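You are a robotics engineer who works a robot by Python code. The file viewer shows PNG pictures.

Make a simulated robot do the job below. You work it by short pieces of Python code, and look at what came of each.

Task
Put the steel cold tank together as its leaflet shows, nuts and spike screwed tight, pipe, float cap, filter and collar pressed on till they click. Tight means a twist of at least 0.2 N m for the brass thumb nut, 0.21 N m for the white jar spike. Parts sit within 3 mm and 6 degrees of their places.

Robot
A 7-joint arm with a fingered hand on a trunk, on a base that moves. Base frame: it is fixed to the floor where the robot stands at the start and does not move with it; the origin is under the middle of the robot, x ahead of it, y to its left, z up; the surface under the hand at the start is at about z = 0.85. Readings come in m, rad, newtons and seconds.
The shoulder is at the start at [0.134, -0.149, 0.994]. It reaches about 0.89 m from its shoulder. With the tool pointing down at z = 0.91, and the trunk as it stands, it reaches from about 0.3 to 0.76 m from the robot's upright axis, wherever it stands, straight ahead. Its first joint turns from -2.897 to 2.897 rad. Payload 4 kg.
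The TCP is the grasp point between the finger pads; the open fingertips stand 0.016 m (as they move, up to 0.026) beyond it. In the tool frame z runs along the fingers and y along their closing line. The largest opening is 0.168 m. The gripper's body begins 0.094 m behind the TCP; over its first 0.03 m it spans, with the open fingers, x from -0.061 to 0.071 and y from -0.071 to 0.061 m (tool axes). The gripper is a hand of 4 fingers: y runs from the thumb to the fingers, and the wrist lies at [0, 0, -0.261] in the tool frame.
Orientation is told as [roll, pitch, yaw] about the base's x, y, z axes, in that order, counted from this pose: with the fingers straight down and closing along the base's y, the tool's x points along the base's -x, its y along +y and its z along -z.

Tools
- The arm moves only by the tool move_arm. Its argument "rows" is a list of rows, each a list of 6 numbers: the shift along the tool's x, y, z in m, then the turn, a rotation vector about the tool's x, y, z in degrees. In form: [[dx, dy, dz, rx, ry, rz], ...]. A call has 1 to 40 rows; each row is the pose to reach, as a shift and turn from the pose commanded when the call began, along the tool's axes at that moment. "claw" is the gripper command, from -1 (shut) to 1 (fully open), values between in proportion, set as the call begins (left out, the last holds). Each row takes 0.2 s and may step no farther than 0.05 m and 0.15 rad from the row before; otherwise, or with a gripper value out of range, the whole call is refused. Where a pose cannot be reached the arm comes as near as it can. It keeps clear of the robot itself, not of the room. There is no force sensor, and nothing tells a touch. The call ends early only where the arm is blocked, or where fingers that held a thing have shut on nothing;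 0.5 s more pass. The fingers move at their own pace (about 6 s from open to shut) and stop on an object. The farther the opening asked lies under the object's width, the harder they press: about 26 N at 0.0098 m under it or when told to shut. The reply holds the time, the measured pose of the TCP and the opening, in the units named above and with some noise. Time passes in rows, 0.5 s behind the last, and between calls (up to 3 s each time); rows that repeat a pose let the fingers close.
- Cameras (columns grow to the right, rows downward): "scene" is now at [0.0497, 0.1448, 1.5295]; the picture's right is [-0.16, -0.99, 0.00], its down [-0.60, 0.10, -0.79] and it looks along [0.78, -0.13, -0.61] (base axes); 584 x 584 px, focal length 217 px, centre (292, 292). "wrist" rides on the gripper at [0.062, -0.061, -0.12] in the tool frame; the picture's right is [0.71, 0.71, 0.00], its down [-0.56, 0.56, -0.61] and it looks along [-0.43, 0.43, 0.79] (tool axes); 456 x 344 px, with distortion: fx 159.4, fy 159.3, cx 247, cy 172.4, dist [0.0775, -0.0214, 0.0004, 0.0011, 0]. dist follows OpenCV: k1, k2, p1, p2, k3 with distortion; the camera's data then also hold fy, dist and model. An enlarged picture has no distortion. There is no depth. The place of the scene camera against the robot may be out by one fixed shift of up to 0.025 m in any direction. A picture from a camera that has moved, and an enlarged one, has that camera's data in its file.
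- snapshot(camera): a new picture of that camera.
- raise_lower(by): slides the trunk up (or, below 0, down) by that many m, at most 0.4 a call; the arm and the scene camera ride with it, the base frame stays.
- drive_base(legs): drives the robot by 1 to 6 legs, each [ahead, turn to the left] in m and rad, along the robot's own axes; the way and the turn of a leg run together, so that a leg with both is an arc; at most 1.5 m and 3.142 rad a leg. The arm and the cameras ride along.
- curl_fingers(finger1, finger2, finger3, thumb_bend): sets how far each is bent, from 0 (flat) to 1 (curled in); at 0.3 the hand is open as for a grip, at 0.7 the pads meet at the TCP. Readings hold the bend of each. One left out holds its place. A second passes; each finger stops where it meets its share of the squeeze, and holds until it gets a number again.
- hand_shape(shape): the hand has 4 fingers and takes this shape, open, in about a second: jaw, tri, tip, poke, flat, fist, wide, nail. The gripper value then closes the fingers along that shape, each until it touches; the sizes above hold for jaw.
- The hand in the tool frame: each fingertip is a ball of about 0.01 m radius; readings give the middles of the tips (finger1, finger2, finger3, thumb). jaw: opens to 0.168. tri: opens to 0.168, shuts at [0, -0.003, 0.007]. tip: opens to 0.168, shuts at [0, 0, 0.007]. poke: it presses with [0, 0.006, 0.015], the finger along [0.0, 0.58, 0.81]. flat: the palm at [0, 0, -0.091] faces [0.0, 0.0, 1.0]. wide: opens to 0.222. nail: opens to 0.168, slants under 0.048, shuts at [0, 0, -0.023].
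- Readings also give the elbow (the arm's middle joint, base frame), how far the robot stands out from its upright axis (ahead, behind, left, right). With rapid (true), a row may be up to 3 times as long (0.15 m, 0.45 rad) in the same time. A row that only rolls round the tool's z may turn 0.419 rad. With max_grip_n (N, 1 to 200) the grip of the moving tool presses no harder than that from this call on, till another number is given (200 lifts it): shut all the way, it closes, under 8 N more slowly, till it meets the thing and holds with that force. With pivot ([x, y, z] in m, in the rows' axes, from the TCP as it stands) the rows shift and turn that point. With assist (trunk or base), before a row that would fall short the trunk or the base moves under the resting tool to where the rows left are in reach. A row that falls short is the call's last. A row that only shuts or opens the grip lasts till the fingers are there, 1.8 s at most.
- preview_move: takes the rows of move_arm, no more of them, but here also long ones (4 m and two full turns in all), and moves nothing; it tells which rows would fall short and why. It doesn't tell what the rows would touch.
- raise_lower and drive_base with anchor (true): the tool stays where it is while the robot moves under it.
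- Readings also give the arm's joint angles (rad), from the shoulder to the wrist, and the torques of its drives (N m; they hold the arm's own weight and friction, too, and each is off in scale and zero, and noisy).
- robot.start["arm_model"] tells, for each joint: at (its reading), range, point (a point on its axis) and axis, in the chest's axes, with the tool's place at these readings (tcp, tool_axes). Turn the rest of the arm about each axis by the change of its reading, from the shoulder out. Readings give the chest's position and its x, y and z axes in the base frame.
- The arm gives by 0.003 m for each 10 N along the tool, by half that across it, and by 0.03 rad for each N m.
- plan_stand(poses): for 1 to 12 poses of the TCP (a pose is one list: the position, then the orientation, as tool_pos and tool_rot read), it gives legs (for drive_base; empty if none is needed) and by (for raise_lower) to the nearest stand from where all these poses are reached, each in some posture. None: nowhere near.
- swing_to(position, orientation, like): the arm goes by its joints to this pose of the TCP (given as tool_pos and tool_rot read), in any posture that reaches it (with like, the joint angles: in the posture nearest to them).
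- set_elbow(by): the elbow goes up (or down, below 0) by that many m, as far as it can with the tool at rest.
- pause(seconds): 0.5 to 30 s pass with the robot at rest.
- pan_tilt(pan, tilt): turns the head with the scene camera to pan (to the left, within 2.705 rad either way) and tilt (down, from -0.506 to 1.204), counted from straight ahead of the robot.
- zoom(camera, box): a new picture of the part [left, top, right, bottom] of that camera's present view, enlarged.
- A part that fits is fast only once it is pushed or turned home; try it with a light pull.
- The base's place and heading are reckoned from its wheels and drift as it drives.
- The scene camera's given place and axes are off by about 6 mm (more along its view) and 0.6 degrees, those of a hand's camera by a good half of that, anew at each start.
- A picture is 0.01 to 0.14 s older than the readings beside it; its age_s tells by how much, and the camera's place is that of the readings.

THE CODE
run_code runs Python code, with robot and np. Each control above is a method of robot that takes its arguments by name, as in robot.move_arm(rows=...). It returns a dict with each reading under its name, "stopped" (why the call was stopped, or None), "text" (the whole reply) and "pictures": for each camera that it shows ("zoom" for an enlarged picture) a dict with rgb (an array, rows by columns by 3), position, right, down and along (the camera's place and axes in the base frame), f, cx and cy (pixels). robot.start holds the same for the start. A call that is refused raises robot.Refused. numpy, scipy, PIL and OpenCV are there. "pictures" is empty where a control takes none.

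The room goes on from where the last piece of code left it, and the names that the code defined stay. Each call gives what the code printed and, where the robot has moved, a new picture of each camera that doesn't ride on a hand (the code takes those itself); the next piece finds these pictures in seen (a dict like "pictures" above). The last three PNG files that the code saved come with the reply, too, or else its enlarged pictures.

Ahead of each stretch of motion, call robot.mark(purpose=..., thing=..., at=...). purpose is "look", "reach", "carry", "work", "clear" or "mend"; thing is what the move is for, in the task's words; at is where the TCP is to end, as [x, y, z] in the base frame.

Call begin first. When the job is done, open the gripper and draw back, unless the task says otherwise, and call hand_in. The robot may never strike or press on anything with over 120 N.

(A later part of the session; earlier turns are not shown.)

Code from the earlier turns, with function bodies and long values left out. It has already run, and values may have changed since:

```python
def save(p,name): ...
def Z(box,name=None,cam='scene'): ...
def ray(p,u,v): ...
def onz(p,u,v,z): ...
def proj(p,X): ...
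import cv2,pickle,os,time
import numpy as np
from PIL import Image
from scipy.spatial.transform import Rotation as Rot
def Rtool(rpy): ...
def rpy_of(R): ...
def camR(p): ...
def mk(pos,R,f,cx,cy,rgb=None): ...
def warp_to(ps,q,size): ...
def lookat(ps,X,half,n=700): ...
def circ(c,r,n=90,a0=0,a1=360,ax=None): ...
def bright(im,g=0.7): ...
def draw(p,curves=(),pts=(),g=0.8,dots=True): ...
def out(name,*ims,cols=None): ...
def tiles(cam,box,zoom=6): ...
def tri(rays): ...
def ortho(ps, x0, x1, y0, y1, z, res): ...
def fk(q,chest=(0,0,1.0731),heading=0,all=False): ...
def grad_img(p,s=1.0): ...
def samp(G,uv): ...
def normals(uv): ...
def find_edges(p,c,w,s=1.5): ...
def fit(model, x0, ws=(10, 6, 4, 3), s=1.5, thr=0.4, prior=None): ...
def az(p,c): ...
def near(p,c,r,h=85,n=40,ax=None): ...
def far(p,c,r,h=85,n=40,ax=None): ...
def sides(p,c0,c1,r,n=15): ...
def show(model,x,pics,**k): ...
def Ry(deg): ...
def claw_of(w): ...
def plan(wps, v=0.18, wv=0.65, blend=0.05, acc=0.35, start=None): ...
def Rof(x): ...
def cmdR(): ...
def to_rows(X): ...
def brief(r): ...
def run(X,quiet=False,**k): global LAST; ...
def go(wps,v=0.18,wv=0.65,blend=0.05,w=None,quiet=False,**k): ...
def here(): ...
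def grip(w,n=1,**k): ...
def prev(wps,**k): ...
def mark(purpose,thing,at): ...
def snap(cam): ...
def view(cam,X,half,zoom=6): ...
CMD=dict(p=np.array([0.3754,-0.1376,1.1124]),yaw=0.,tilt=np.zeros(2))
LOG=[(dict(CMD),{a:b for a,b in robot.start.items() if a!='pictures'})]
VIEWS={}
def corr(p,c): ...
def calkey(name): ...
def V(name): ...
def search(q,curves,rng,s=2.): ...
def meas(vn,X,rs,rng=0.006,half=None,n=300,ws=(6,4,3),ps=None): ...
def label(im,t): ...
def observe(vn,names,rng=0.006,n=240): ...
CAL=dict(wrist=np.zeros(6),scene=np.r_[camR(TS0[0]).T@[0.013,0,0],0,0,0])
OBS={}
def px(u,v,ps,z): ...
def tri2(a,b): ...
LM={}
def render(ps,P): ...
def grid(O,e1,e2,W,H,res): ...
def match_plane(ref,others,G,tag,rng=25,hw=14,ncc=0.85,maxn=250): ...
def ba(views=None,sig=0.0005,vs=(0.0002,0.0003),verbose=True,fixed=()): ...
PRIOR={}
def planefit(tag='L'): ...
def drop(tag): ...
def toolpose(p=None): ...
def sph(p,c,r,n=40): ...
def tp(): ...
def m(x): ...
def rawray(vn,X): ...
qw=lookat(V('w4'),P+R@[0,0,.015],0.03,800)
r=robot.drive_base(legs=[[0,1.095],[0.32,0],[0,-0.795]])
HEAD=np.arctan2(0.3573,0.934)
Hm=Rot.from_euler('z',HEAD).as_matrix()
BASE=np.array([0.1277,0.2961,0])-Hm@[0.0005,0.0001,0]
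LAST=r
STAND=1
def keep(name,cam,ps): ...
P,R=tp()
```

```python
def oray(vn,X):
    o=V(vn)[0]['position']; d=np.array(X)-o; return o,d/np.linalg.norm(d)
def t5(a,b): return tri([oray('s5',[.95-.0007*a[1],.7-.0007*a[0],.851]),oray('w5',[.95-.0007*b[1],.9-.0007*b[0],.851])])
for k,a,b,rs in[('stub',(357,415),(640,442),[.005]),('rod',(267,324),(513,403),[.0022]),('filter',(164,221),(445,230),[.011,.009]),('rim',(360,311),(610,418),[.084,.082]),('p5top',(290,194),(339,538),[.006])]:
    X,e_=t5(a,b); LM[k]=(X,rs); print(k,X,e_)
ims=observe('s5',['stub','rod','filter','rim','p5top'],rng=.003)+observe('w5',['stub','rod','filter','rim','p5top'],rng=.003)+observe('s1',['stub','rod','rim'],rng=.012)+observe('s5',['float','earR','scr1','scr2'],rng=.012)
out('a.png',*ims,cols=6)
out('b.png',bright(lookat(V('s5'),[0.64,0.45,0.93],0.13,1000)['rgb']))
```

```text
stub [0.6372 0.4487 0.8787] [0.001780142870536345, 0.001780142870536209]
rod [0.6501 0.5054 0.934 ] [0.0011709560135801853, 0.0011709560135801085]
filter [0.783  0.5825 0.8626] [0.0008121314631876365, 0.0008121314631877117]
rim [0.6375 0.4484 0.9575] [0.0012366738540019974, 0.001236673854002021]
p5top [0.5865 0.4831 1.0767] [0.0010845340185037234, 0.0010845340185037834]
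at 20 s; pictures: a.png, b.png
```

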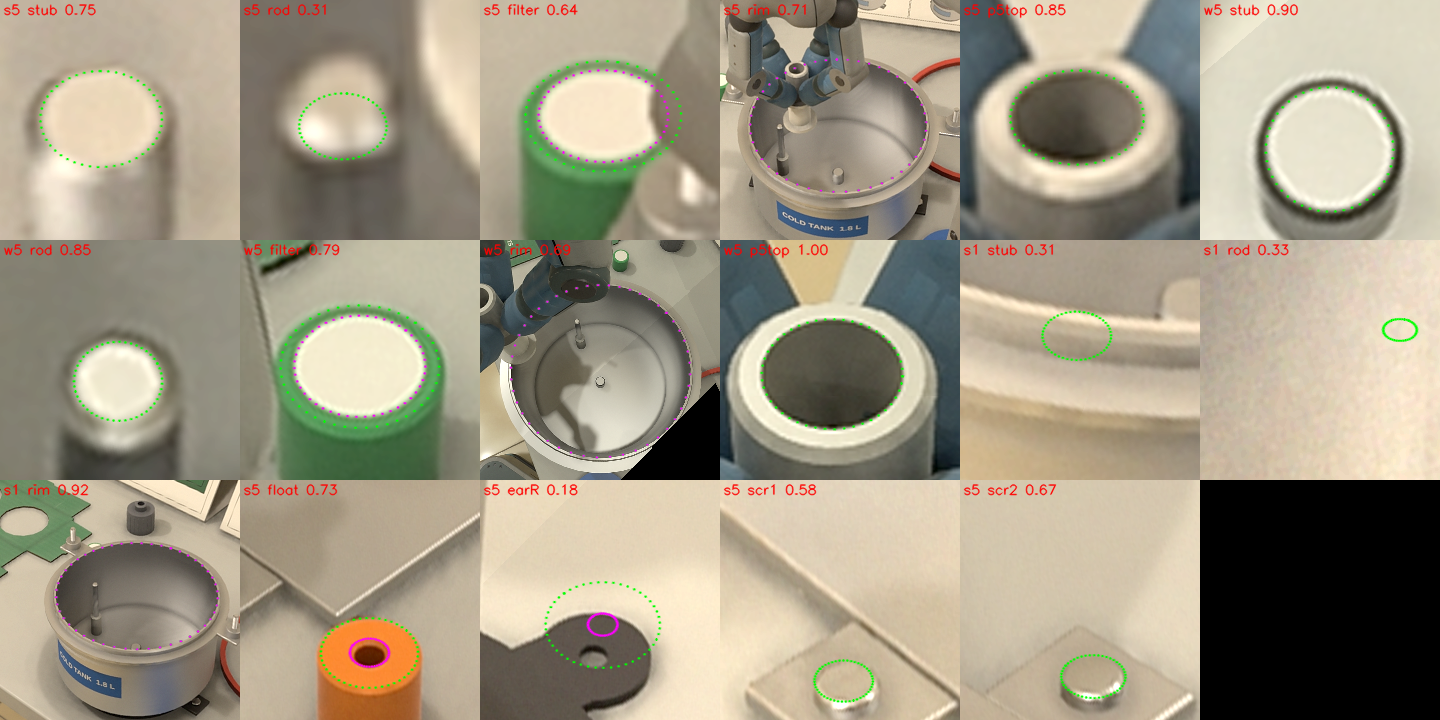

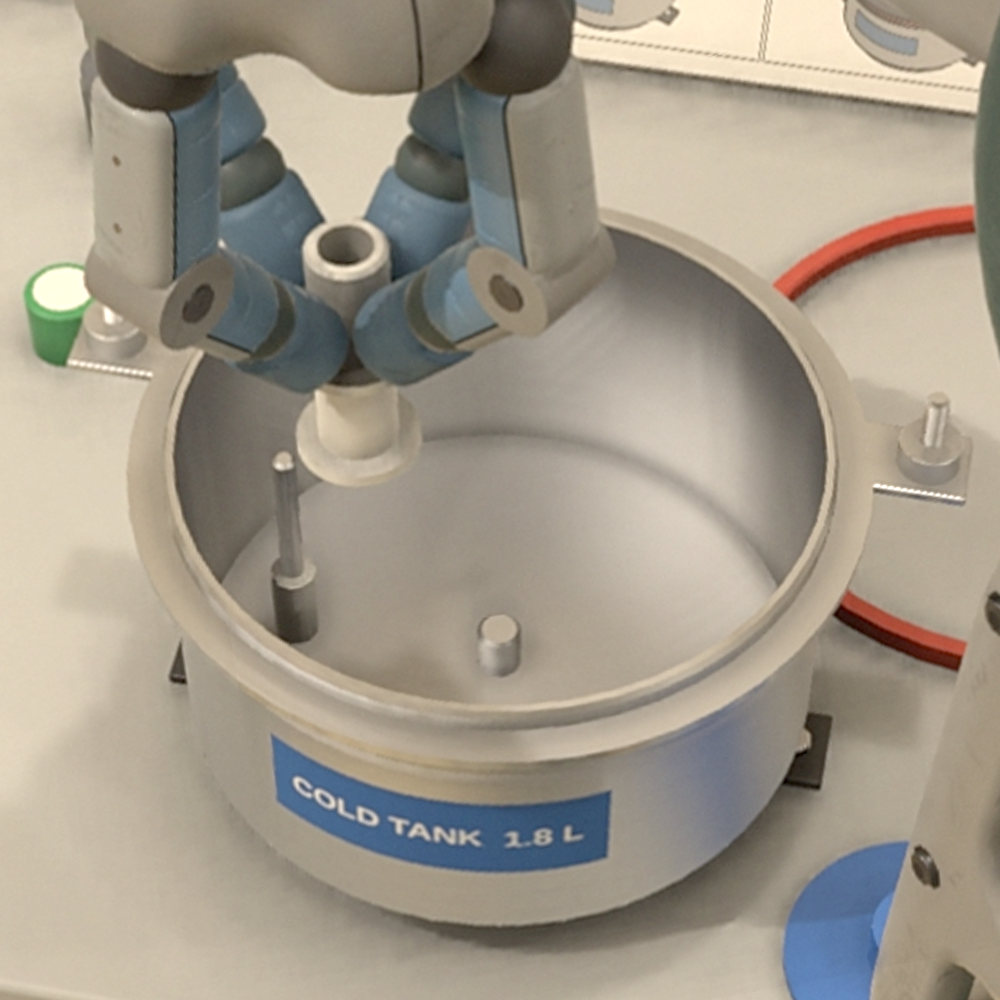

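```python
for k in[('s1','stub'),('s1','rod'),('s5','earR'),('s5','rod')]: OBS.pop(k)
src=open('lib7.py').read().replace("        if verbose: print(v,(vi==i)","        CAL[('view',v)]=g[6*(nc+i):6*(nc+i)+6].copy()\n        if verbose: print(v,(vi==i)")
src=src.replace("[[vs[0]]*3+[vs[1]]*3]*nv","[([vs[0]]*3+[vs[1]]*3) if VIEWS[v]['cam']=='wrist' else [.0002]*3+[.0003]*3 for v in vns]").replace("sig=0.0005,vs=(0.0002,0.0003)","sig=0.0003,vs=(0.0006,0.001)")
src+='''
def V(name,own=True):
    o=[corr(p,CAL[calkey(name)]+(CAL.get(('view',name),0) if own else 0)) for p in VIEWS[name]['ps']]
    st=VIEWS[name].get('stand',0)
    if st!=STAND and ('stand',st) in CAL:
        s=CAL[('stand',st)]; Rs=Rot.from_rotvec(s[3:]).as_matrix()
        for q in o:
            q['position']=Rs@q['position']+s[:3]
            for k in('right','down','along'): q[k]=Rs@q[k]
    return o
'''
open('lib7.py','w').write(src); exec(src)
LM['rim']=(LM['rim'][0],[.0815])
for v in('s1','s5','w5'): OBS[(v,'rim')]=(OBS[(v,'rim')][0],OBS[(v,'rim')][1][1:])
ba(verbose=False)
c,n=planefit(); e=np.cross([0,0,1.],n); e/=np.linalg.norm(e); up=np.cross(n,e); A=c+up*(0.851-c[2])/up[2]; A=A+e*(0.04-A[1])/e[1]
drop('L'); GL=grid(A-0.95*e+0.32*up,e,-up,2250,400,0.0008)
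match_plane('s1',['w0','w1','w2','w3','s5','w5'],GL,'L',maxn=700)
GC=grid(np.array([0.95,0.95,0.853]),np.array([0,-1.,0]),np.array([-1.,0,0]),620,620,0.0006)
match_plane('s5',['s1','w5'],GC,'C',maxn=80,ncc=.9,rng=12)
ims=observe('s1',['stub','rod'],rng=.003)+observe('s5',['earR'],rng=.003)+observe('s5',['rod'],rng=.0005)
for v in('s1','s5','w5'): observe(v,['rim'],rng=.002,n=600)
OBS.pop(('s1','rod')); OBS.pop(('s5','rod'))
out('a.png',*ims)
ba()
```

```text
scene [-3.75 -8.32 10.86  1.97  5.38 -0.33] +- [1.9  2.28 2.19 2.78 2.19 1.94]
wrist [-1.14  1.29  1.01  0.51  1.24 -3.59] +- [0.3  1.41 1.43 2.02 2.35 1.82]
stand 0 [-10.26   5.79  -0.4   -0.24   0.9   13.72]
[ 0.8011 -0.2421  0.9385] [-0.8496  0.1808  0.4955] 0.0002875656704762377 40
s1 w0 35
s1 w1 6
s1 w2 4
s1 w3 5
s1 s5 122
s1 w5 19
s5 s1 7
s5 w5 2
scene [-3.21 -9.92 10.5   0.15  4.4  -0.24] +- [1.57 1.73 1.72 1.63 1.71 1.61]
wrist [-1.16  1.6   1.27  1.08  2.36 -3.19] +- [0.3  1.35 1.39 1.38 1.86 1.68]
stand 0 [-10.5    6.35  -0.29   0.27   1.24  13.26]
s0 18 med 0.22 [-0.08  0.01  0.02 -0.07 -0.17  0.04]
s1 162 med 0.09 [-0.08  0.05  0.01 -0.06 -0.16  0.05]
s2 1 med 0.12 [-0.01  0.01  0.   -0.02 -0.02  0.01]
s5 137 med 0.07 [ 0.17 -0.08 -0.04  0.16  0.35 -0.1 ]
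w0 49 med 0.11 [-1.17 -0.54  0.15  1.04 -0.53  0.44]
w1 31 med 0.15 [ 0.24 -0.67 -0.   -0.07 -0.    0.22]
w2 20 med 0.21 [ 0.37  0.11 -0.21  0.04  0.83  0.32]
w3 13 med 0.42 [-0.45  0.38 -0.93 -0.36 -0.85 -0.83]
w5 25 med 0.1 [ 0.37  0.97  1.19 -0.62  0.65 -0.28]
float [ 0.4752 -0.0721  0.8796] r [10.99  4.41] {'s0': 0.9, 'w0': 1.2, 'w1': 0.4, 'w2': 0.8, 'w3': 0.3, 's5': 1.0}
nut1 [0.7258 0.1507 0.8646] r [13.37  2.79] {'s0': 0.0, 'w0': 0.0}
nut2 [0.7634 0.1137 0.8647] r [13.31  2.81] {'s0': 0.2, 'w0': 0.1}
washer [0.6764 0.0472 0.8554] r [16.96  9.  ] {'s0': 0.0, 'w0': 0.0}
earR [0.5659 0.0599 0.8542] r [14.93  3.76] {'s0': 0.6, 'w0': 0.2, 's5': 0.4}
earL [0.6106 0.2663 0.8548] r [14.83  3.58] {'s0': 0.3, 'w0': 0.2}
lidstub [0.5687 0.1671 0.8709] r [7.2 4.6] {'s0': 0.0, 'w0': 0.0}
cup [0.5687 0.1672 0.8845] r [52.83 48.62] {'s0': 0.1, 'w0': 0.1}
scr1 [ 0.5333 -0.0931  0.8563] r [4.28] {'s0': 0.7, 'w0': 0.2, 's5': 2.0}
scr2 [ 0.5107 -0.1932  0.8576] r [4.36] {'s0': 0.7, 'w0': 0.1, 's5': 0.7}
collar [ 0.4707 -0.3111  0.8602] r [55.7  48.48] {'w0': 1.2, 'w1': 0.2, 's1': 3.8, 'w2': 0.4, 'w3': 0.6}
teal [ 0.6297 -0.3053  0.9193] r [2.98] {'w0': 0.5, 'w1': 0.3}
pipetop [ 0.5587 -0.3319  0.9121] r [5.94] {'s1': 0.4, 's2': 0.1, 'w2': 2.3, 'w3': 1.3}
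stub [0.6346 0.4488 0.8849] r [4.76] {'s5': 0.7, 'w5': 0.4, 's1': 0.5}
filter [0.7745 0.579  0.8734] r [11.02  9.14] {'s5': 0.2, 'w5': 0.1}
rim [0.6348 0.4487 0.9614] r [81.58] {'s5': 0.7, 'w5': 0.4, 's1': 0.7}
p5top [0.5854 0.4819 1.0804] r [6.01] {'s5': 0.0, 'w5': 0.0}
at 20 s; pictures: a.png
```

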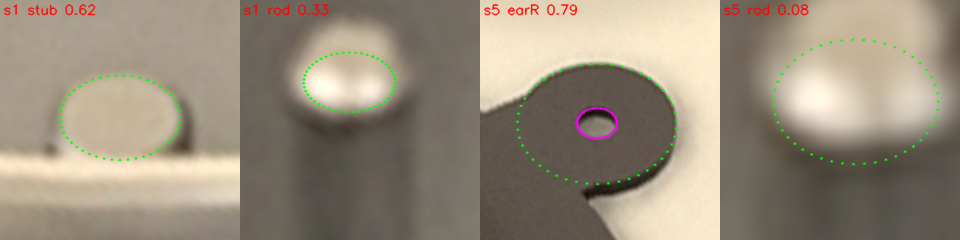

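```python
CAL[('view','w5z')]=CAL[('view','w5')]
def axis(a,b): v=np.array([a,b,1.]); return v/np.linalg.norm(v)
def fitpipe(wn,sn,x0,ws=(30,20,12,6,4)):
    c=np.array(x0[:3])+[0,0,.033]; qw=lookat(V(wn),c,0.03,700); qs=lookat(V(sn),c,0.035,400)
    def m(x):
        B=x[:3]; ax=axis(*x[3:5]); L=[]
        for q in(qw,qs):
            L+=[(q,near(q,B+ax*.002,.0141,100,ax=ax)),(q,circ(B+ax*.0606,.006,50,ax=ax))]+[(q,s) for s in sides(q,B+ax*.052,B+ax*.058,.009,6)]
        return L
    x,i=fit(m,x0,ws=ws,s=1.5); print(x,i,'tilt deg',np.degrees(x[3:5]))
    return x,show(m,x,[qw,qs])
x,ims=fitpipe('w5z','s5',[0.5858,0.4805,1.02,0,0.02],ws=(12,8,6,4)); out('a.png',*ims)
print('grip point',x[:3]+axis(*x[3:])*0.045, CMD['p'])
qw=lookat(V('w5'),[0.64,0.475,0.9],0.05,700); qs=lookat(V('s5'),[0.64,0.475,0.9],0.05,700)
def m(x):
    X,Y,zt,zf,r,rx,ry,zr,rr,zs,rs=x; L=[]
    for q in(qw,qs):
        L+=[(q,circ([X,Y,zt],.0048,40)),(q,near(q,[X,Y,zf],r,70)),(q,near(q,[rx,ry,zs],rs,130)),(q,near(q,[rx,ry,zf],rs,70)),(q,far(q,[rx,ry,zr],.002,60,10))]+[(q,s) for s in sides(q,[rx,ry,zs+.01],[rx,ry,zr-.003],rr)]+[(q,s) for s in sides(q,[rx,ry,zf],[rx,ry,zs],rs)]+[(q,s) for s in sides(q,[X,Y,zf],[X,Y,zt-.002],r)]
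    return L
xt,i=fit(m,[0.6346,0.4488,0.8849,0.871,.0057,0.6468,0.5048,0.940,.003,0.892,.006],ws=(12,8,6,4)); print(xt,i)
out('b.png',*show(m,xt,[qw,qs]))
```

```text
[ 0.5857  0.4811  1.0197 -0.0032  0.0133] {'inl': 0.61, 'med': 0.53} tilt deg [-0.1824  0.7645]
grip point [0.5855 0.4817 1.0647] [0.585  0.4763 1.07  ]
[0.6346 0.4488 0.8848 0.8709 0.0057 0.6467 0.5044 0.9419 0.003  0.8952 0.0059] {'inl': 0.67, 'med': 0.57}
at 20 s; pictures: a.png, b.png
```

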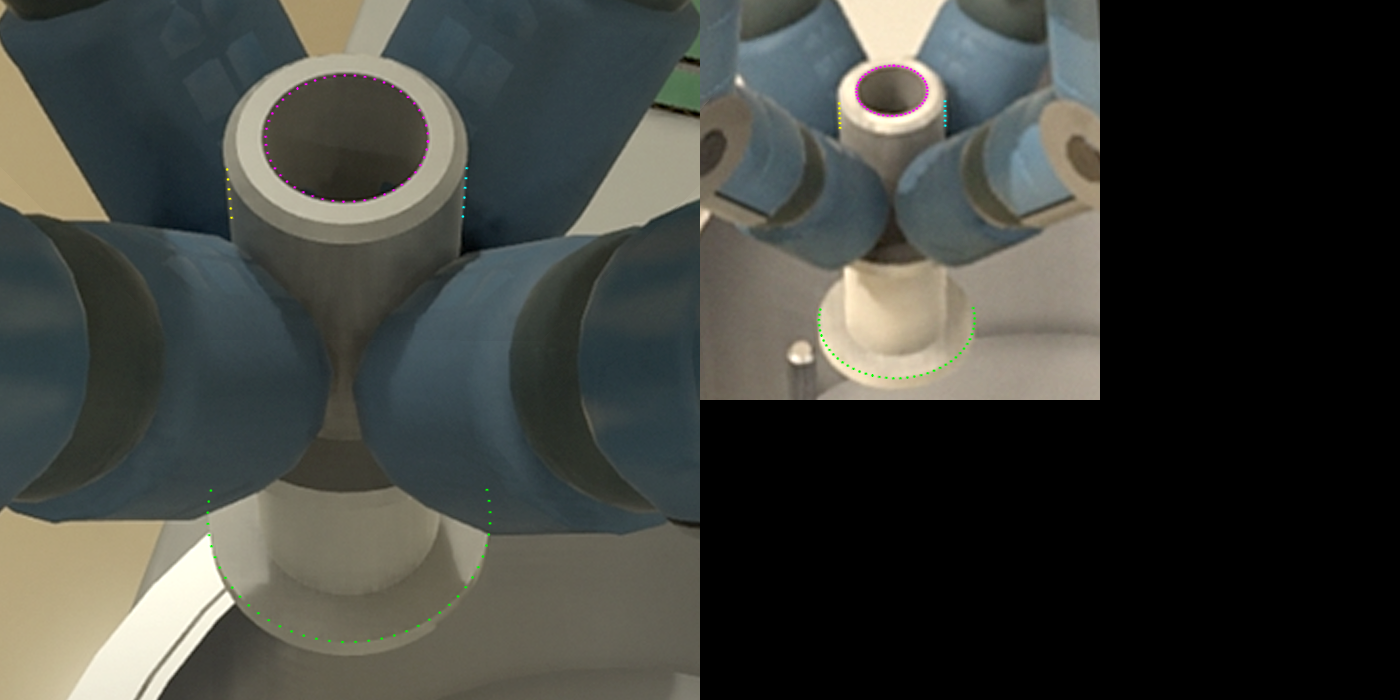

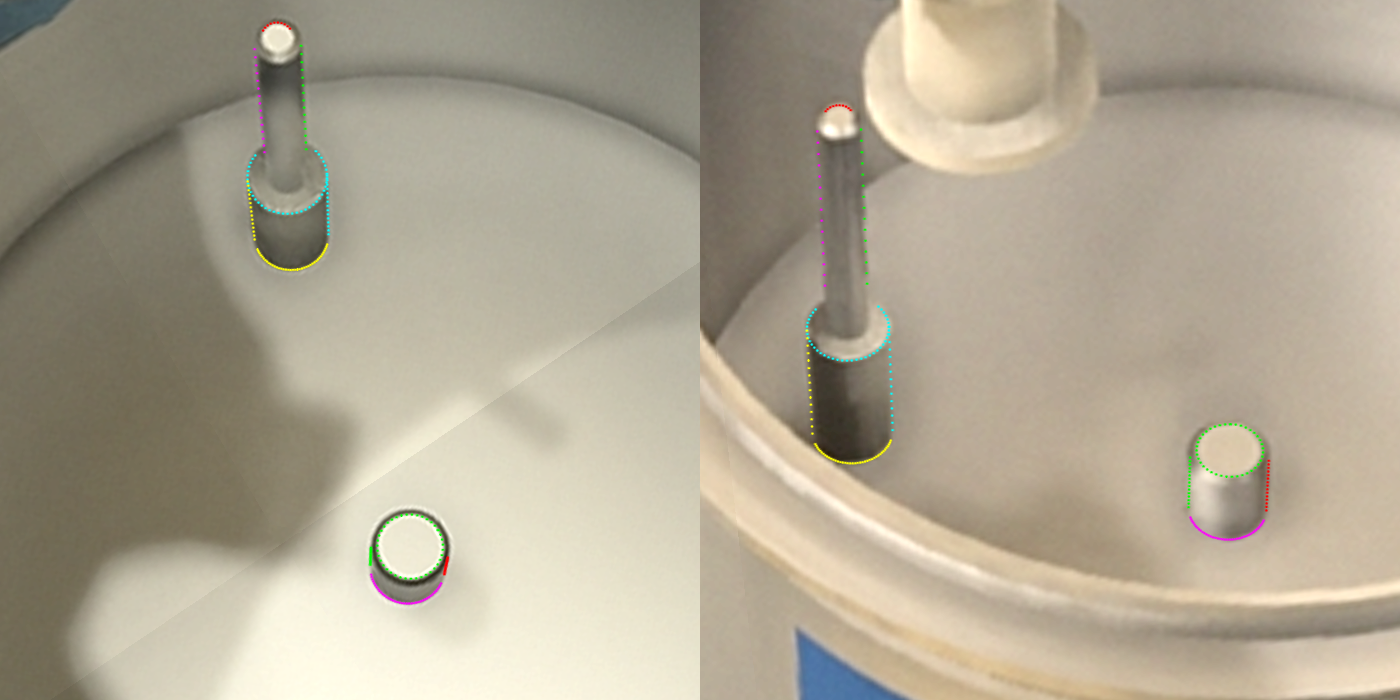

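```python
off=x[:3]-CMD['p']; print(off)
T=np.array([0.6346,0.4488,0.8849+0.016])-off
mark('carry','pipe',T-[0,0,.03])
r=go([([T[0],T[1],1.05],46),(T,46)],v=0.1,blend=0.04)
P,R=tp()
keep('w6','wrist',tiles('wrist',[0,0,456,344],3.5))
keep('s6','scene',tiles('scene',[205,228,584,400]))
out('a.png',bright(lookat(V('w6'),T-[0,0,.03],0.05,700)['rgb']),bright(lookat(V('s6'),T-[0,0,.03],0.05,700)['rgb']))
Image.fromarray(snap('wrist')['rgb']).resize((912,688),Image.LANCZOS).save('b.png')
```

```text
[ 0.0007  0.0048 -0.0503]
t 22.9 stop None pos [0.6344, 0.4443, 0.9505] err mm [ 0.5  0.3 -0.7] rot [ 0.06 -0.11 45.84] gap 0.0172
  q [0.26, -0.257, 0.03, 2.108, -0.005, 1.002, -2.002] tq [0.25, -0.02, -8.72, -5.54, 0.06, 0.04, 0.13] chest [0.1277, 0.296, 1.0732]
  true [0.6333 0.4455 0.9504] err [-0.68  1.5  -0.78] rot [ 0.01 -0.17 45.71]
at 23 s; pictures: scene, a.png, b.png
```

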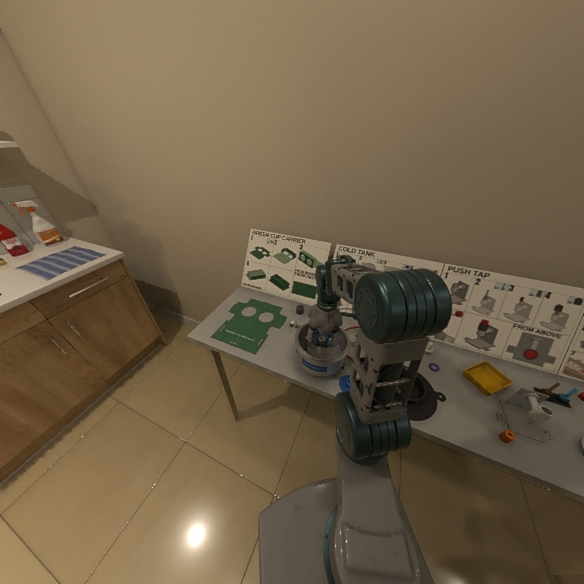

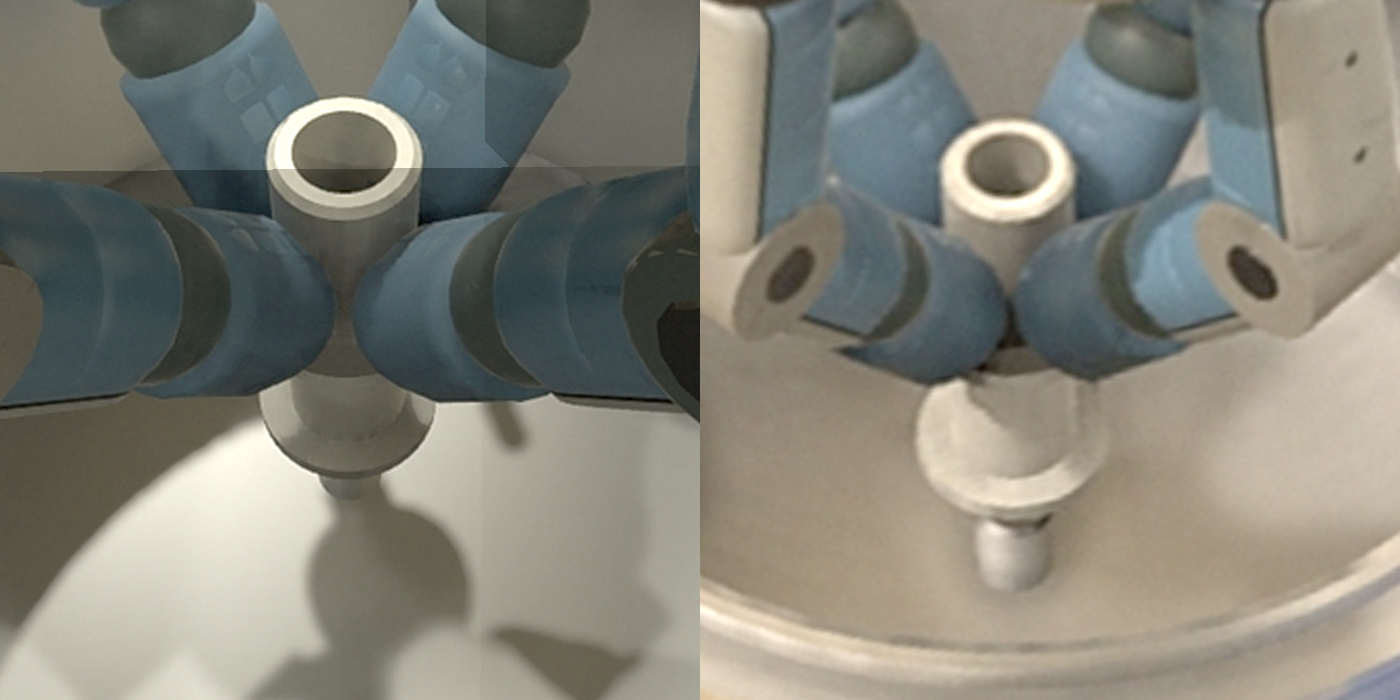

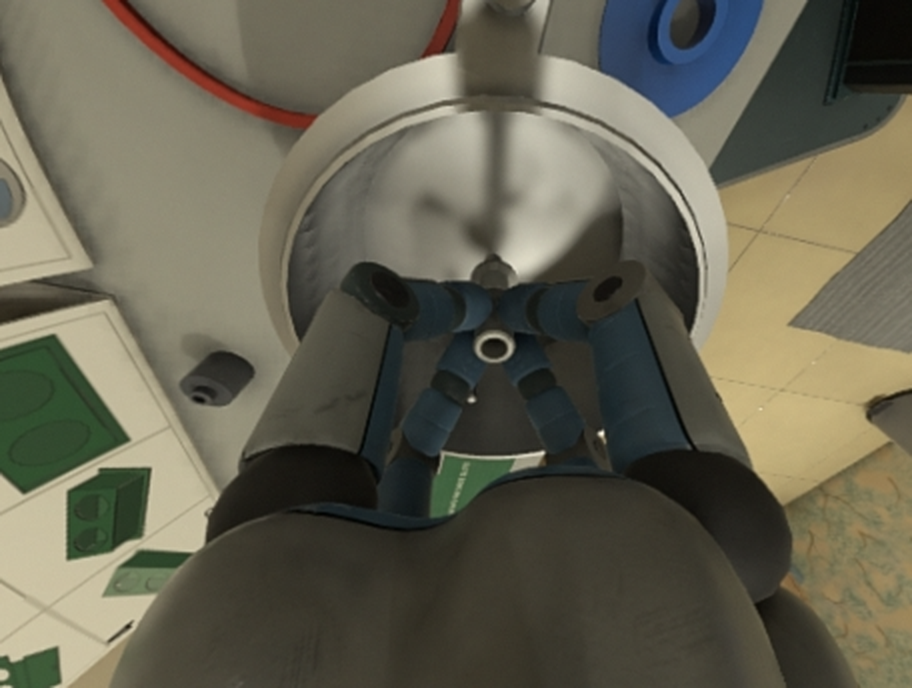

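```python
LM['rod']=(np.array([0.6467,0.5044,0.9419]),[.0022]); LM['p6top']=(np.array([0.6344,0.4495,0.961]),[.006])
CAL[('view','w6')]=CAL[('view','w5')]; CAL[('view','s6')]=CAL[('view','s5')]
ims=observe('w6',['rim','rod','p6top'],rng=.003,n=400)+observe('s6',['rim','p6top'],rng=.003,n=400)
match_plane('s1',['s6','w6'],GL,'N',maxn=700)
drop('L');drop('N'); match_plane('s1',['w0','w1','w2','w3','s5','w5','s6','w6'],GL,'L',maxn=700)
PRIOR['wrist']=(np.array([-0.001,-0.0006,-0.0005,0,0,0]),np.array([.0003,.0003,.0003,.005,.005,.005]))
ba(vs=(0.001,0.001)); out('b.png',*ims,cols=3)
x,ims=fitpipe('w6','s6',list(LM['p6top'][0]-[0,0.0008,0.0606])+[0,0.013],ws=(8,6,4)); out('a.png',*ims)
print('pipe-stub',x[:3]-LM['stub'][0])
for vn in('w6','s6'):
    S=LM['stub'][0]; q=lookat(V(vn),S-[0,0,.01],0.015,300)
    m=lambda x:[(q,near(q,[x[0],x[1],S[2]-.014],.0057,88))]
    y,i=fit(m,S[:2]); print(vn,y-S[:2],i)
```

```text
s1 s6 150
s1 w6 11
s1 w0 34
s1 w1 6
s1 w2 4
s1 w3 5
s1 s5 122
s1 w5 20
s1 s6 150
s1 w6 11
scene [-0.33 -9.02 11.97 -0.01  5.94  0.12] +- [1.56 1.42 1.86 1.69 2.06 1.79]
wrist [-1.1  -0.55 -0.46  1.82  1.86 -2.03] +- [0.3  0.3  0.3  1.41 2.05 2.03]
stand 0 [-9.39  8.13 -0.23  0.22  1.02 13.24]
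s0 18 med 0.23 [-0.05  0.01  0.03 -0.08 -0.13  0.02]
s1 199 med 0.09 [-0.06  0.05  0.01 -0.06 -0.13  0.06]
s2 1 med 0.08 [-0.01  0.01  0.   -0.02 -0.01  0.01]
s5 137 med 0.06 [ 0.05 -0.05 -0.02  0.06  0.15 -0.06]
s6 152 med 0.05 [ 0.07 -0.03 -0.01  0.09  0.12 -0.04]
w0 48 med 0.1 [-2.29 -0.68  0.31  0.93 -0.37  0.37]
w1 31 med 0.13 [ 0.38 -0.85 -0.38 -0.25 -0.13  0.16]
w2 20 med 0.17 [ 0.37  0.04 -0.64  0.    0.74  0.28]
w3 13 med 0.35 [-0.5   0.39 -1.47 -0.19 -0.79 -0.85]
w5 27 med 0.14 [ 1.23  0.59  1.63 -0.33 -0.01 -0.32]
w6 14 med 0.18 [-0.31  1.06  1.   -0.09  0.64  0.28]
float [ 0.4743 -0.0735  0.8805] r [10.95  4.4 ] {'s0': 1.0, 'w0': 1.2, 'w1': 0.4, 'w2': 0.8, 'w3': 0.3, 's5': 1.1}
nut1 [0.7242 0.1481 0.8655] r [13.33  2.78] {'s0': 0.0, 'w0': 0.0}
nut2 [0.7617 0.1112 0.8657] r [13.26  2.8 ] {'s0': 0.2, 'w0': 0.1}
washer [0.6749 0.045  0.8564] r [16.9   8.97] {'s0': 0.0, 'w0': 0.0}
earR [0.5649 0.0579 0.8552] r [14.88  3.75] {'s0': 0.5, 'w0': 0.2, 's5': 0.3}
earL [0.6095 0.2634 0.8558] r [14.78  3.57] {'s0': 0.3, 'w0': 0.2}
lidstub [0.5677 0.1647 0.8718] r [7.18 4.58] {'s0': 0.1, 'w0': 0.0}
cup [0.5678 0.1648 0.8854] r [52.65 48.45] {'s0': 0.1, 'w0': 0.1}
scr1 [ 0.5322 -0.0946  0.8572] r [4.27] {'s0': 0.7, 'w0': 0.2, 's5': 2.2}
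scr2 [ 0.5096 -0.1943  0.8586] r [4.35] {'s0': 0.8, 'w0': 0.2, 's5': 0.6}
collar [ 0.4695 -0.3118  0.8614] r [55.5 48.3] {'w0': 1.0, 'w1': 0.1, 's1': 3.2, 'w2': 0.5, 'w3': 0.6}
teal [ 0.628  -0.3062  0.9202] r [2.97] {'w0': 0.5, 'w1': 0.4}
pipetop [ 0.5573 -0.3325  0.913 ] r [5.93] {'s1': 0.4, 's2': 0.1, 'w2': 2.4, 'w3': 1.4}
stub [0.6339 0.4454 0.8855] r [4.75] {'s5': 0.5, 'w5': 0.2, 's1': 0.5}
filter [0.7734 0.5748 0.874 ] r [10.98  9.11] {'s5': 0.2, 'w5': 0.1}
rim [0.634  0.4453 0.9618] r [81.26] {'s5': 0.4, 'w5': 0.2, 's1': 0.6, 'w6': 0.2, 's6': 0.2}
p5top [0.5848 0.4784 1.0804] r [5.98] {'s5': 0.2, 'w5': 0.1}
rod [0.646  0.5007 0.9422] r [2.08] {'w5': 0.1, 'w6': 0.0}
p6top [0.6335 0.4459 0.9617] r [5.97] {'w6': 0.1, 's6': 0.3}
[ 0.6339  0.4455  0.9012 -0.0068  0.0057] {'inl': 0.81, 'med': 0.48} tilt deg [-0.3868  0.3241]
pipe-stub [0.     0.0002 0.0156]
w6 [0.0002 0.0001] {'inl': 0.65, 'med': 0.29}
s6 [-0.     -0.0001] {'inl': 0.55, 'med': 0.61}
at 23 s; pictures: b.png, a.png
```

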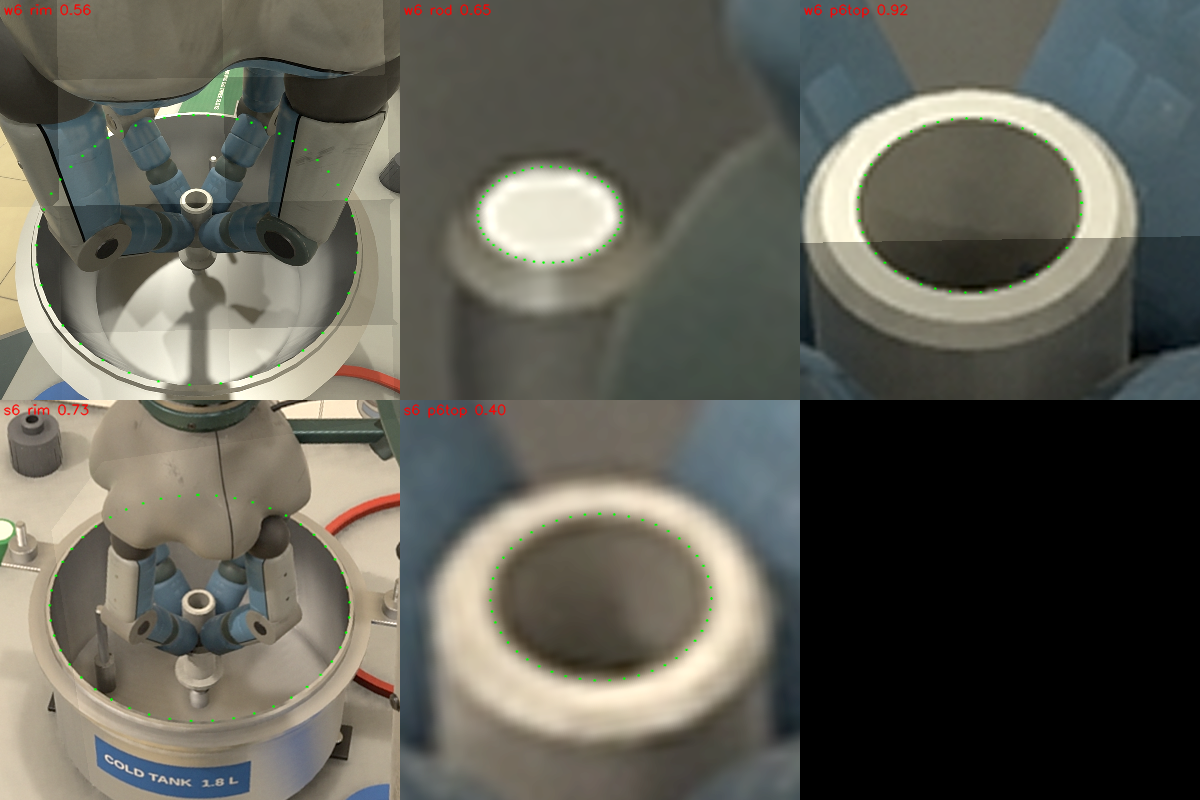

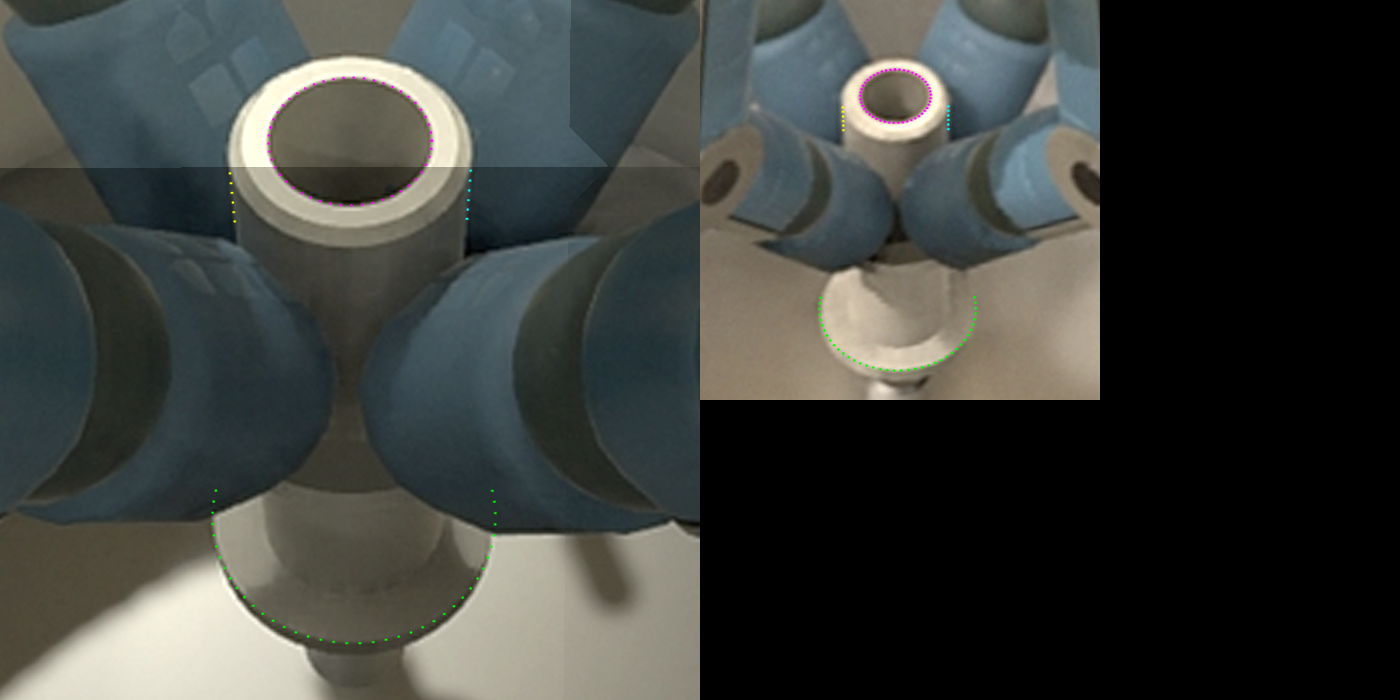

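```python
def arms(r):
    pos,R,P,A=fk(r['joint angles'],all=True); dn=np.array([0,0,1.])
    m=lambda j,X:A[j]@np.cross(X-P[j],dn)
    return np.array([[m(2,P[3]),m(2,P[5]),1,0,0],[0,0,0,m(3,P[5]),1]]),np.array([m(2,pos),m(3,pos)])
FREE=[l[1] for l in LOG]
def fitgrav():
    global GW
    M=np.vstack([arms(r)[0] for r in FREE]); y=np.concatenate([r['joint torques'][2:4] for r in FREE])
    GW=np.linalg.lstsq(np.vstack([M,[0,0,0,0,1]]),np.r_[y,0],rcond=None)[0]; print(GW,(M@GW-y).std())
fitgrav()
def force(r=None):
    r=r or LAST; M,a=arms(r); d=np.array(r['joint torques'][2:4])-M@GW
    return np.round(d/a,1)
def brief(r):
    print('t',r['time'],'stop',r['stopped'],'cmd',CMD['p'],round(CMD['yaw'],1),'err mm',np.round((np.array(r['tool_pos'])-CMD['p'])*1e3,1),'rot',np.round(np.degrees(r['tool_rot']),2),'gap',r['finger_gap'],'Fup',force(r))
    print('  q',r['joint angles'],'tq',r['joint torques'],'chest',r['chest position'])
mark('work','pipe',T-[0,0,.036])
r=go([(T-[0,0,.0296],46)],v=0.025)
print(r['fingertips'])
def look(n,X,half=0.035,px=600,cams=('wrist','scene')):
    ims=[]
    for cam in cams:
        k=cam[0]+str(n); keep(k,cam,view(cam,X,half,6 if cam=='scene' or half<0.025 else 3.5))
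        if cam=='scene': CAL[('view',k)]=CAL[('view','s6')]
        ims.append(bright(lookat(V(k),X,half,px)['rgb']))
    return ims
ims=look(7,CMD['p']-[0,0,.02])
x,i2=fitpipe('w7','s7',[0.6339,0.4454,0.873,0,0],ws=(20,12,8,6,4))
out('a.png',*i2)
```

```text
[34.6832 13.619  -2.8877 22.6465 -0.0027] 0.21168543584344662
t 24.8 stop None cmd [0.6339 0.444  0.9216] 46.0 err mm [ 0.4  0.5 -0.7] rot [ 0.   -0.11 45.55] gap 0.0172 Fup [-4.4 -5.4]
  q [0.262, -0.262, 0.082, 2.159, -0.002, 0.897, -2.0] tq [-1.1, -0.8, -7.67, -4.26, -0.62, 0.39, 0.09] chest [0.1278, 0.2958, 1.0733]
[[0.0152, -0.0006, 0.0039], [0.0003, 0.0142, 0.0056], [-0.015, 0.0, 0.0042], [0.0001, -0.0159, 0.006]]
[ 0.6344  0.4455  0.8722 -0.0089  0.006 ] {'inl': 0.5, 'med': 0.47} tilt deg [-0.5089  0.3409]
at 25 s; pictures: scene, a.png
```

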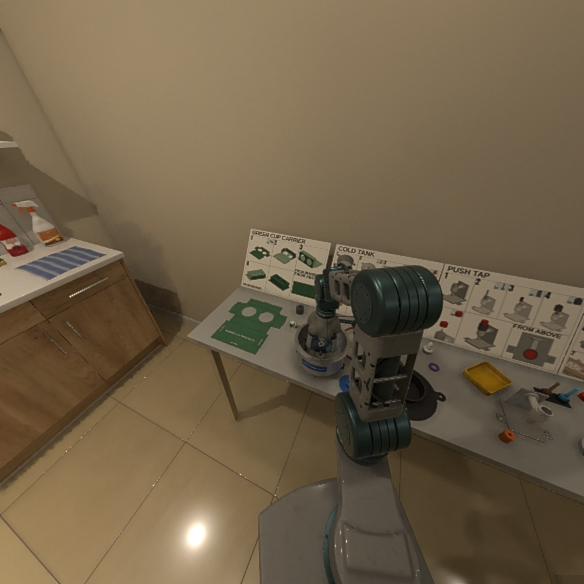

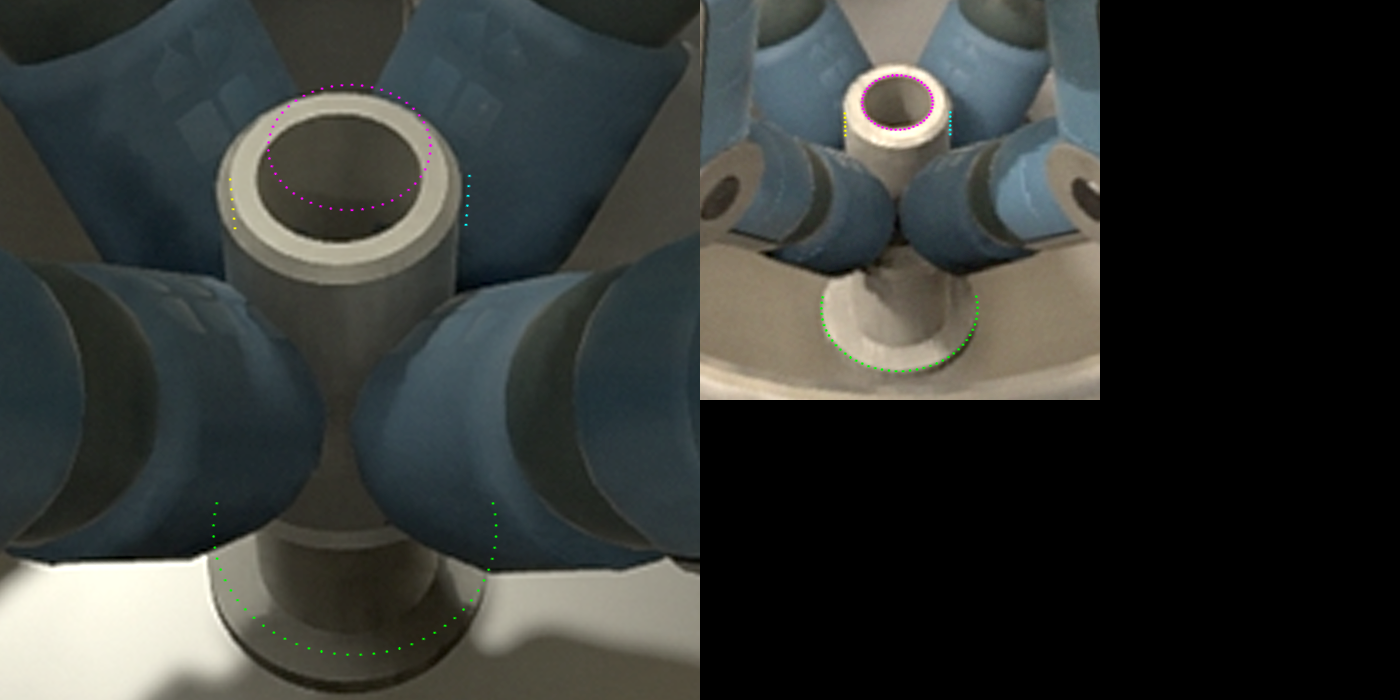

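```python
def force(r=None):
    r=r or LAST; M,a=arms(r); d=np.array(r['joint torques'][2:4])-M@GW
    return np.round(-d/a,1)
def pipez(sn,z0=0.872):
    S=LM['stub'][0]; q=lookat(V(sn),[S[0],S[1],z0+.033],0.035,500)
    def m(x):
        B=np.array([S[0],x[0],x[1]]); Tt=np.array([x[2],x[3],x[1]+.0604])
        return [(q,near(q,B+[0,0,.002],.01405,100)),(q,circ(Tt,.006,50))]
    x,i=fit(m,[S[1],z0,S[0],S[1]],ws=(10,6,4)); print(sn,'pipe y,z,topx,topy',x,i); return show(m,x,[q])[0]
r=go([(T-[0,0,.0356],46)],v=0.015); print(r['fingertips'])
ims=look(8,CMD['p']-[0,0,.02],px=500)
out('a.png',pipez('s7'),pipez('s8'),ims[0])
```

```text
t 25.9 stop None cmd [0.6339 0.444  0.9156] 46.0 err mm [-0.3  0.5  4.6] rot [-0.11 -0.52 45.66] gap 0.0178 Fup [19.2 18.6]
  q [0.262, -0.262, 0.084, 2.162, -0.002, 0.887, -2.0] tq [-0.66, -0.59, -3.14, -0.96, -0.41, 0.52, 0.12] chest [0.1259, 0.2958, 1.0736]
[[0.0152, -0.0006, 0.0039], [0.0003, 0.0142, 0.0056], [-0.015, 0.0, 0.0042], [0.0001, -0.0153, 0.0053]]
s7 pipe y,z,topx,topy [0.4455 0.8727 0.6337 0.4458] {'inl': 0.83, 'med': 0.44}
s8 pipe y,z,topx,topy [0.4455 0.8727 0.6338 0.4456] {'inl': 0.92, 'med': 0.37}
at 26 s; pictures: scene, a.png
```

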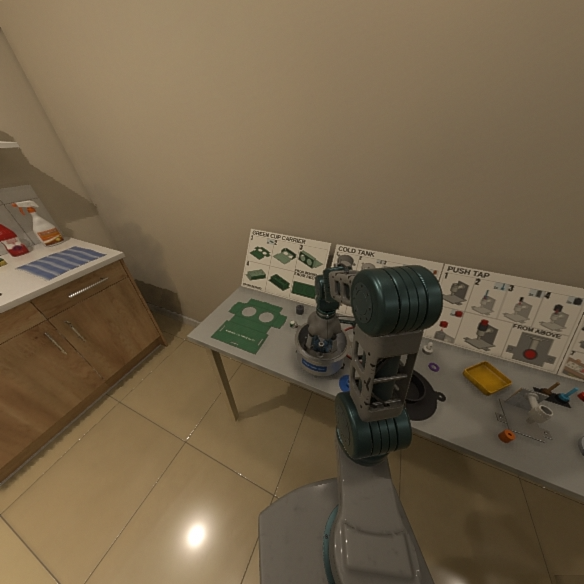

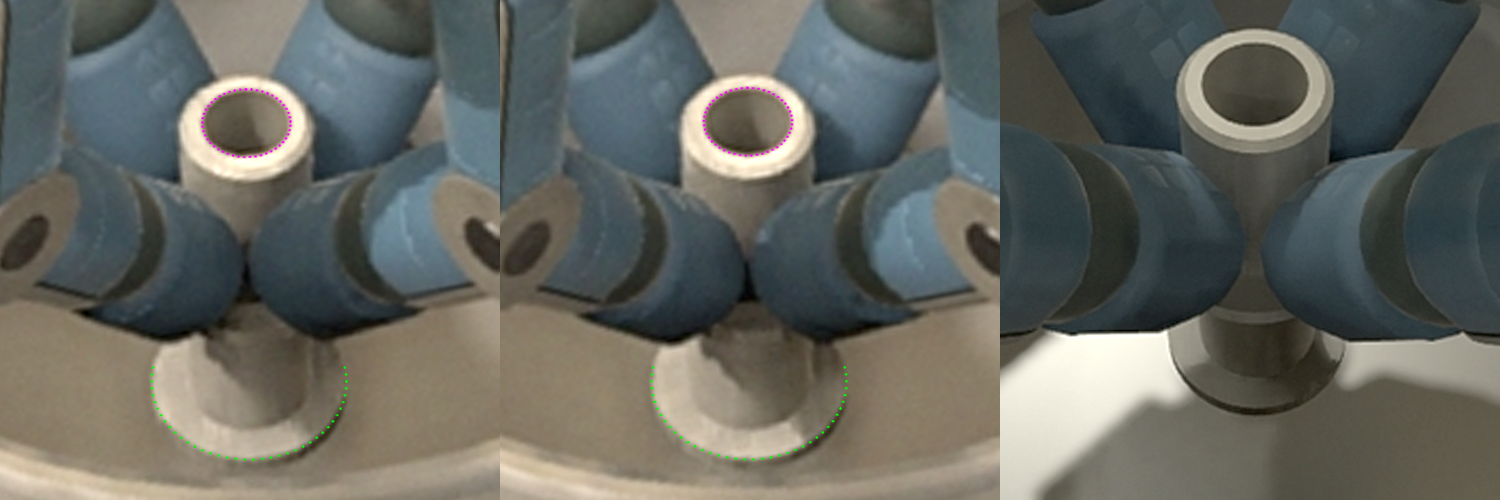

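```python
mark('work','pipe',T-[0,0,.027])
r=go([(T-[0,0,.027],46)],v=0.02); print(r['fingertips'])
ims=look(9,CMD['p']-[0,0,.02],px=500)
out('a.png',pipez('s9'),ims[0])
```

```text
t 26.9 stop None cmd [0.6339 0.444  0.9242] 46.0 err mm [ 0.9  0.6 -2.7] rot [ 0.06  0.   45.55] gap 0.0183 Fup [-2.8 -3.7]
  q [0.264, -0.262, 0.084, 2.155, -0.003, 0.902, -2.0] tq [-1.19, -0.64, -9.89, -6.52, -0.58, 0.32, 0.09] chest [0.1284, 0.2966, 1.0737]
[[0.0152, -0.0006, 0.0039], [0.0003, 0.0142, 0.0056], [-0.015, 0.0, 0.0042], [-0.0002, -0.0146, 0.0051]]
s9 pipe y,z,topx,topy [0.4456 0.8727 0.6338 0.4457] {'inl': 0.86, 'med': 0.39}
at 27 s; pictures: scene, a.png
```

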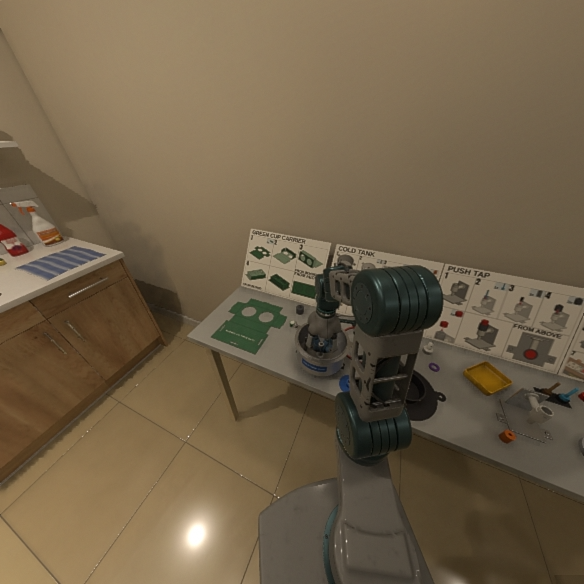

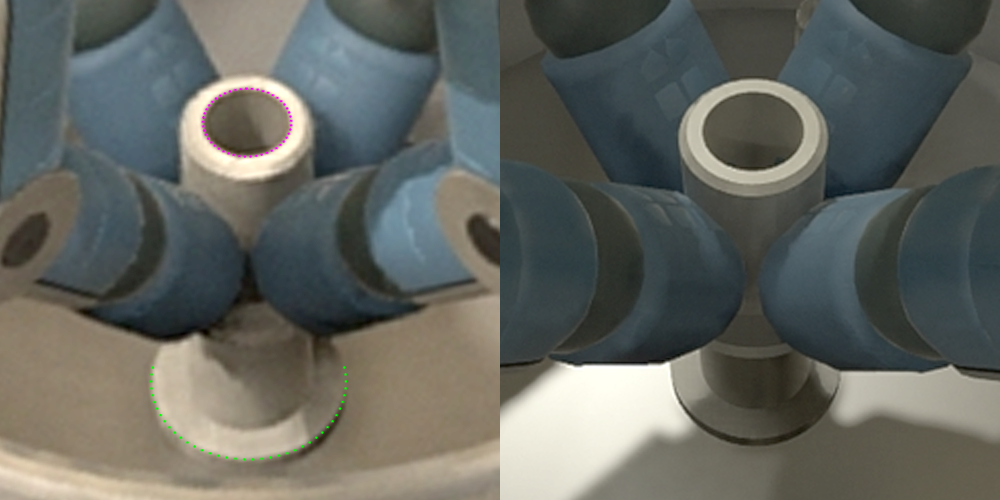

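```python
r=go([(T-[0,0,.0258],46)],v=0.02)
ims=look(10,CMD['p']-[0,0,.02],px=500)
out('a.png',pipez('s10'),ims[0])
# blue disc from stored pictures
Bc=np.array([0.553,0.338,0.86])
qs=[lookat(V(v),Bc,0.045,500) for v in('s1','w6','w5')]
out('b.png',*[bright(q['rgb']) for q in qs])
```

```text
t 27.2 stop None cmd [0.6339 0.444  0.9254] 46.0 err mm [ 0.8  0.6 -3.7] rot [ 0.06  0.   45.55] gap 0.0183 Fup [-5.2 -2. ]
  q [0.264, -0.262, 0.082, 2.157, -0.003, 0.902, -2.0] tq [-1.04, -1.16, -10.61, -6.09, -0.51, 0.67, 0.17] chest [0.1287, 0.2967, 1.0738]
s10 pipe y,z,topx,topy [0.4456 0.8727 0.6338 0.4458] {'inl': 0.84, 'med': 0.43}
at 27 s; pictures: scene, a.png, b.png
```

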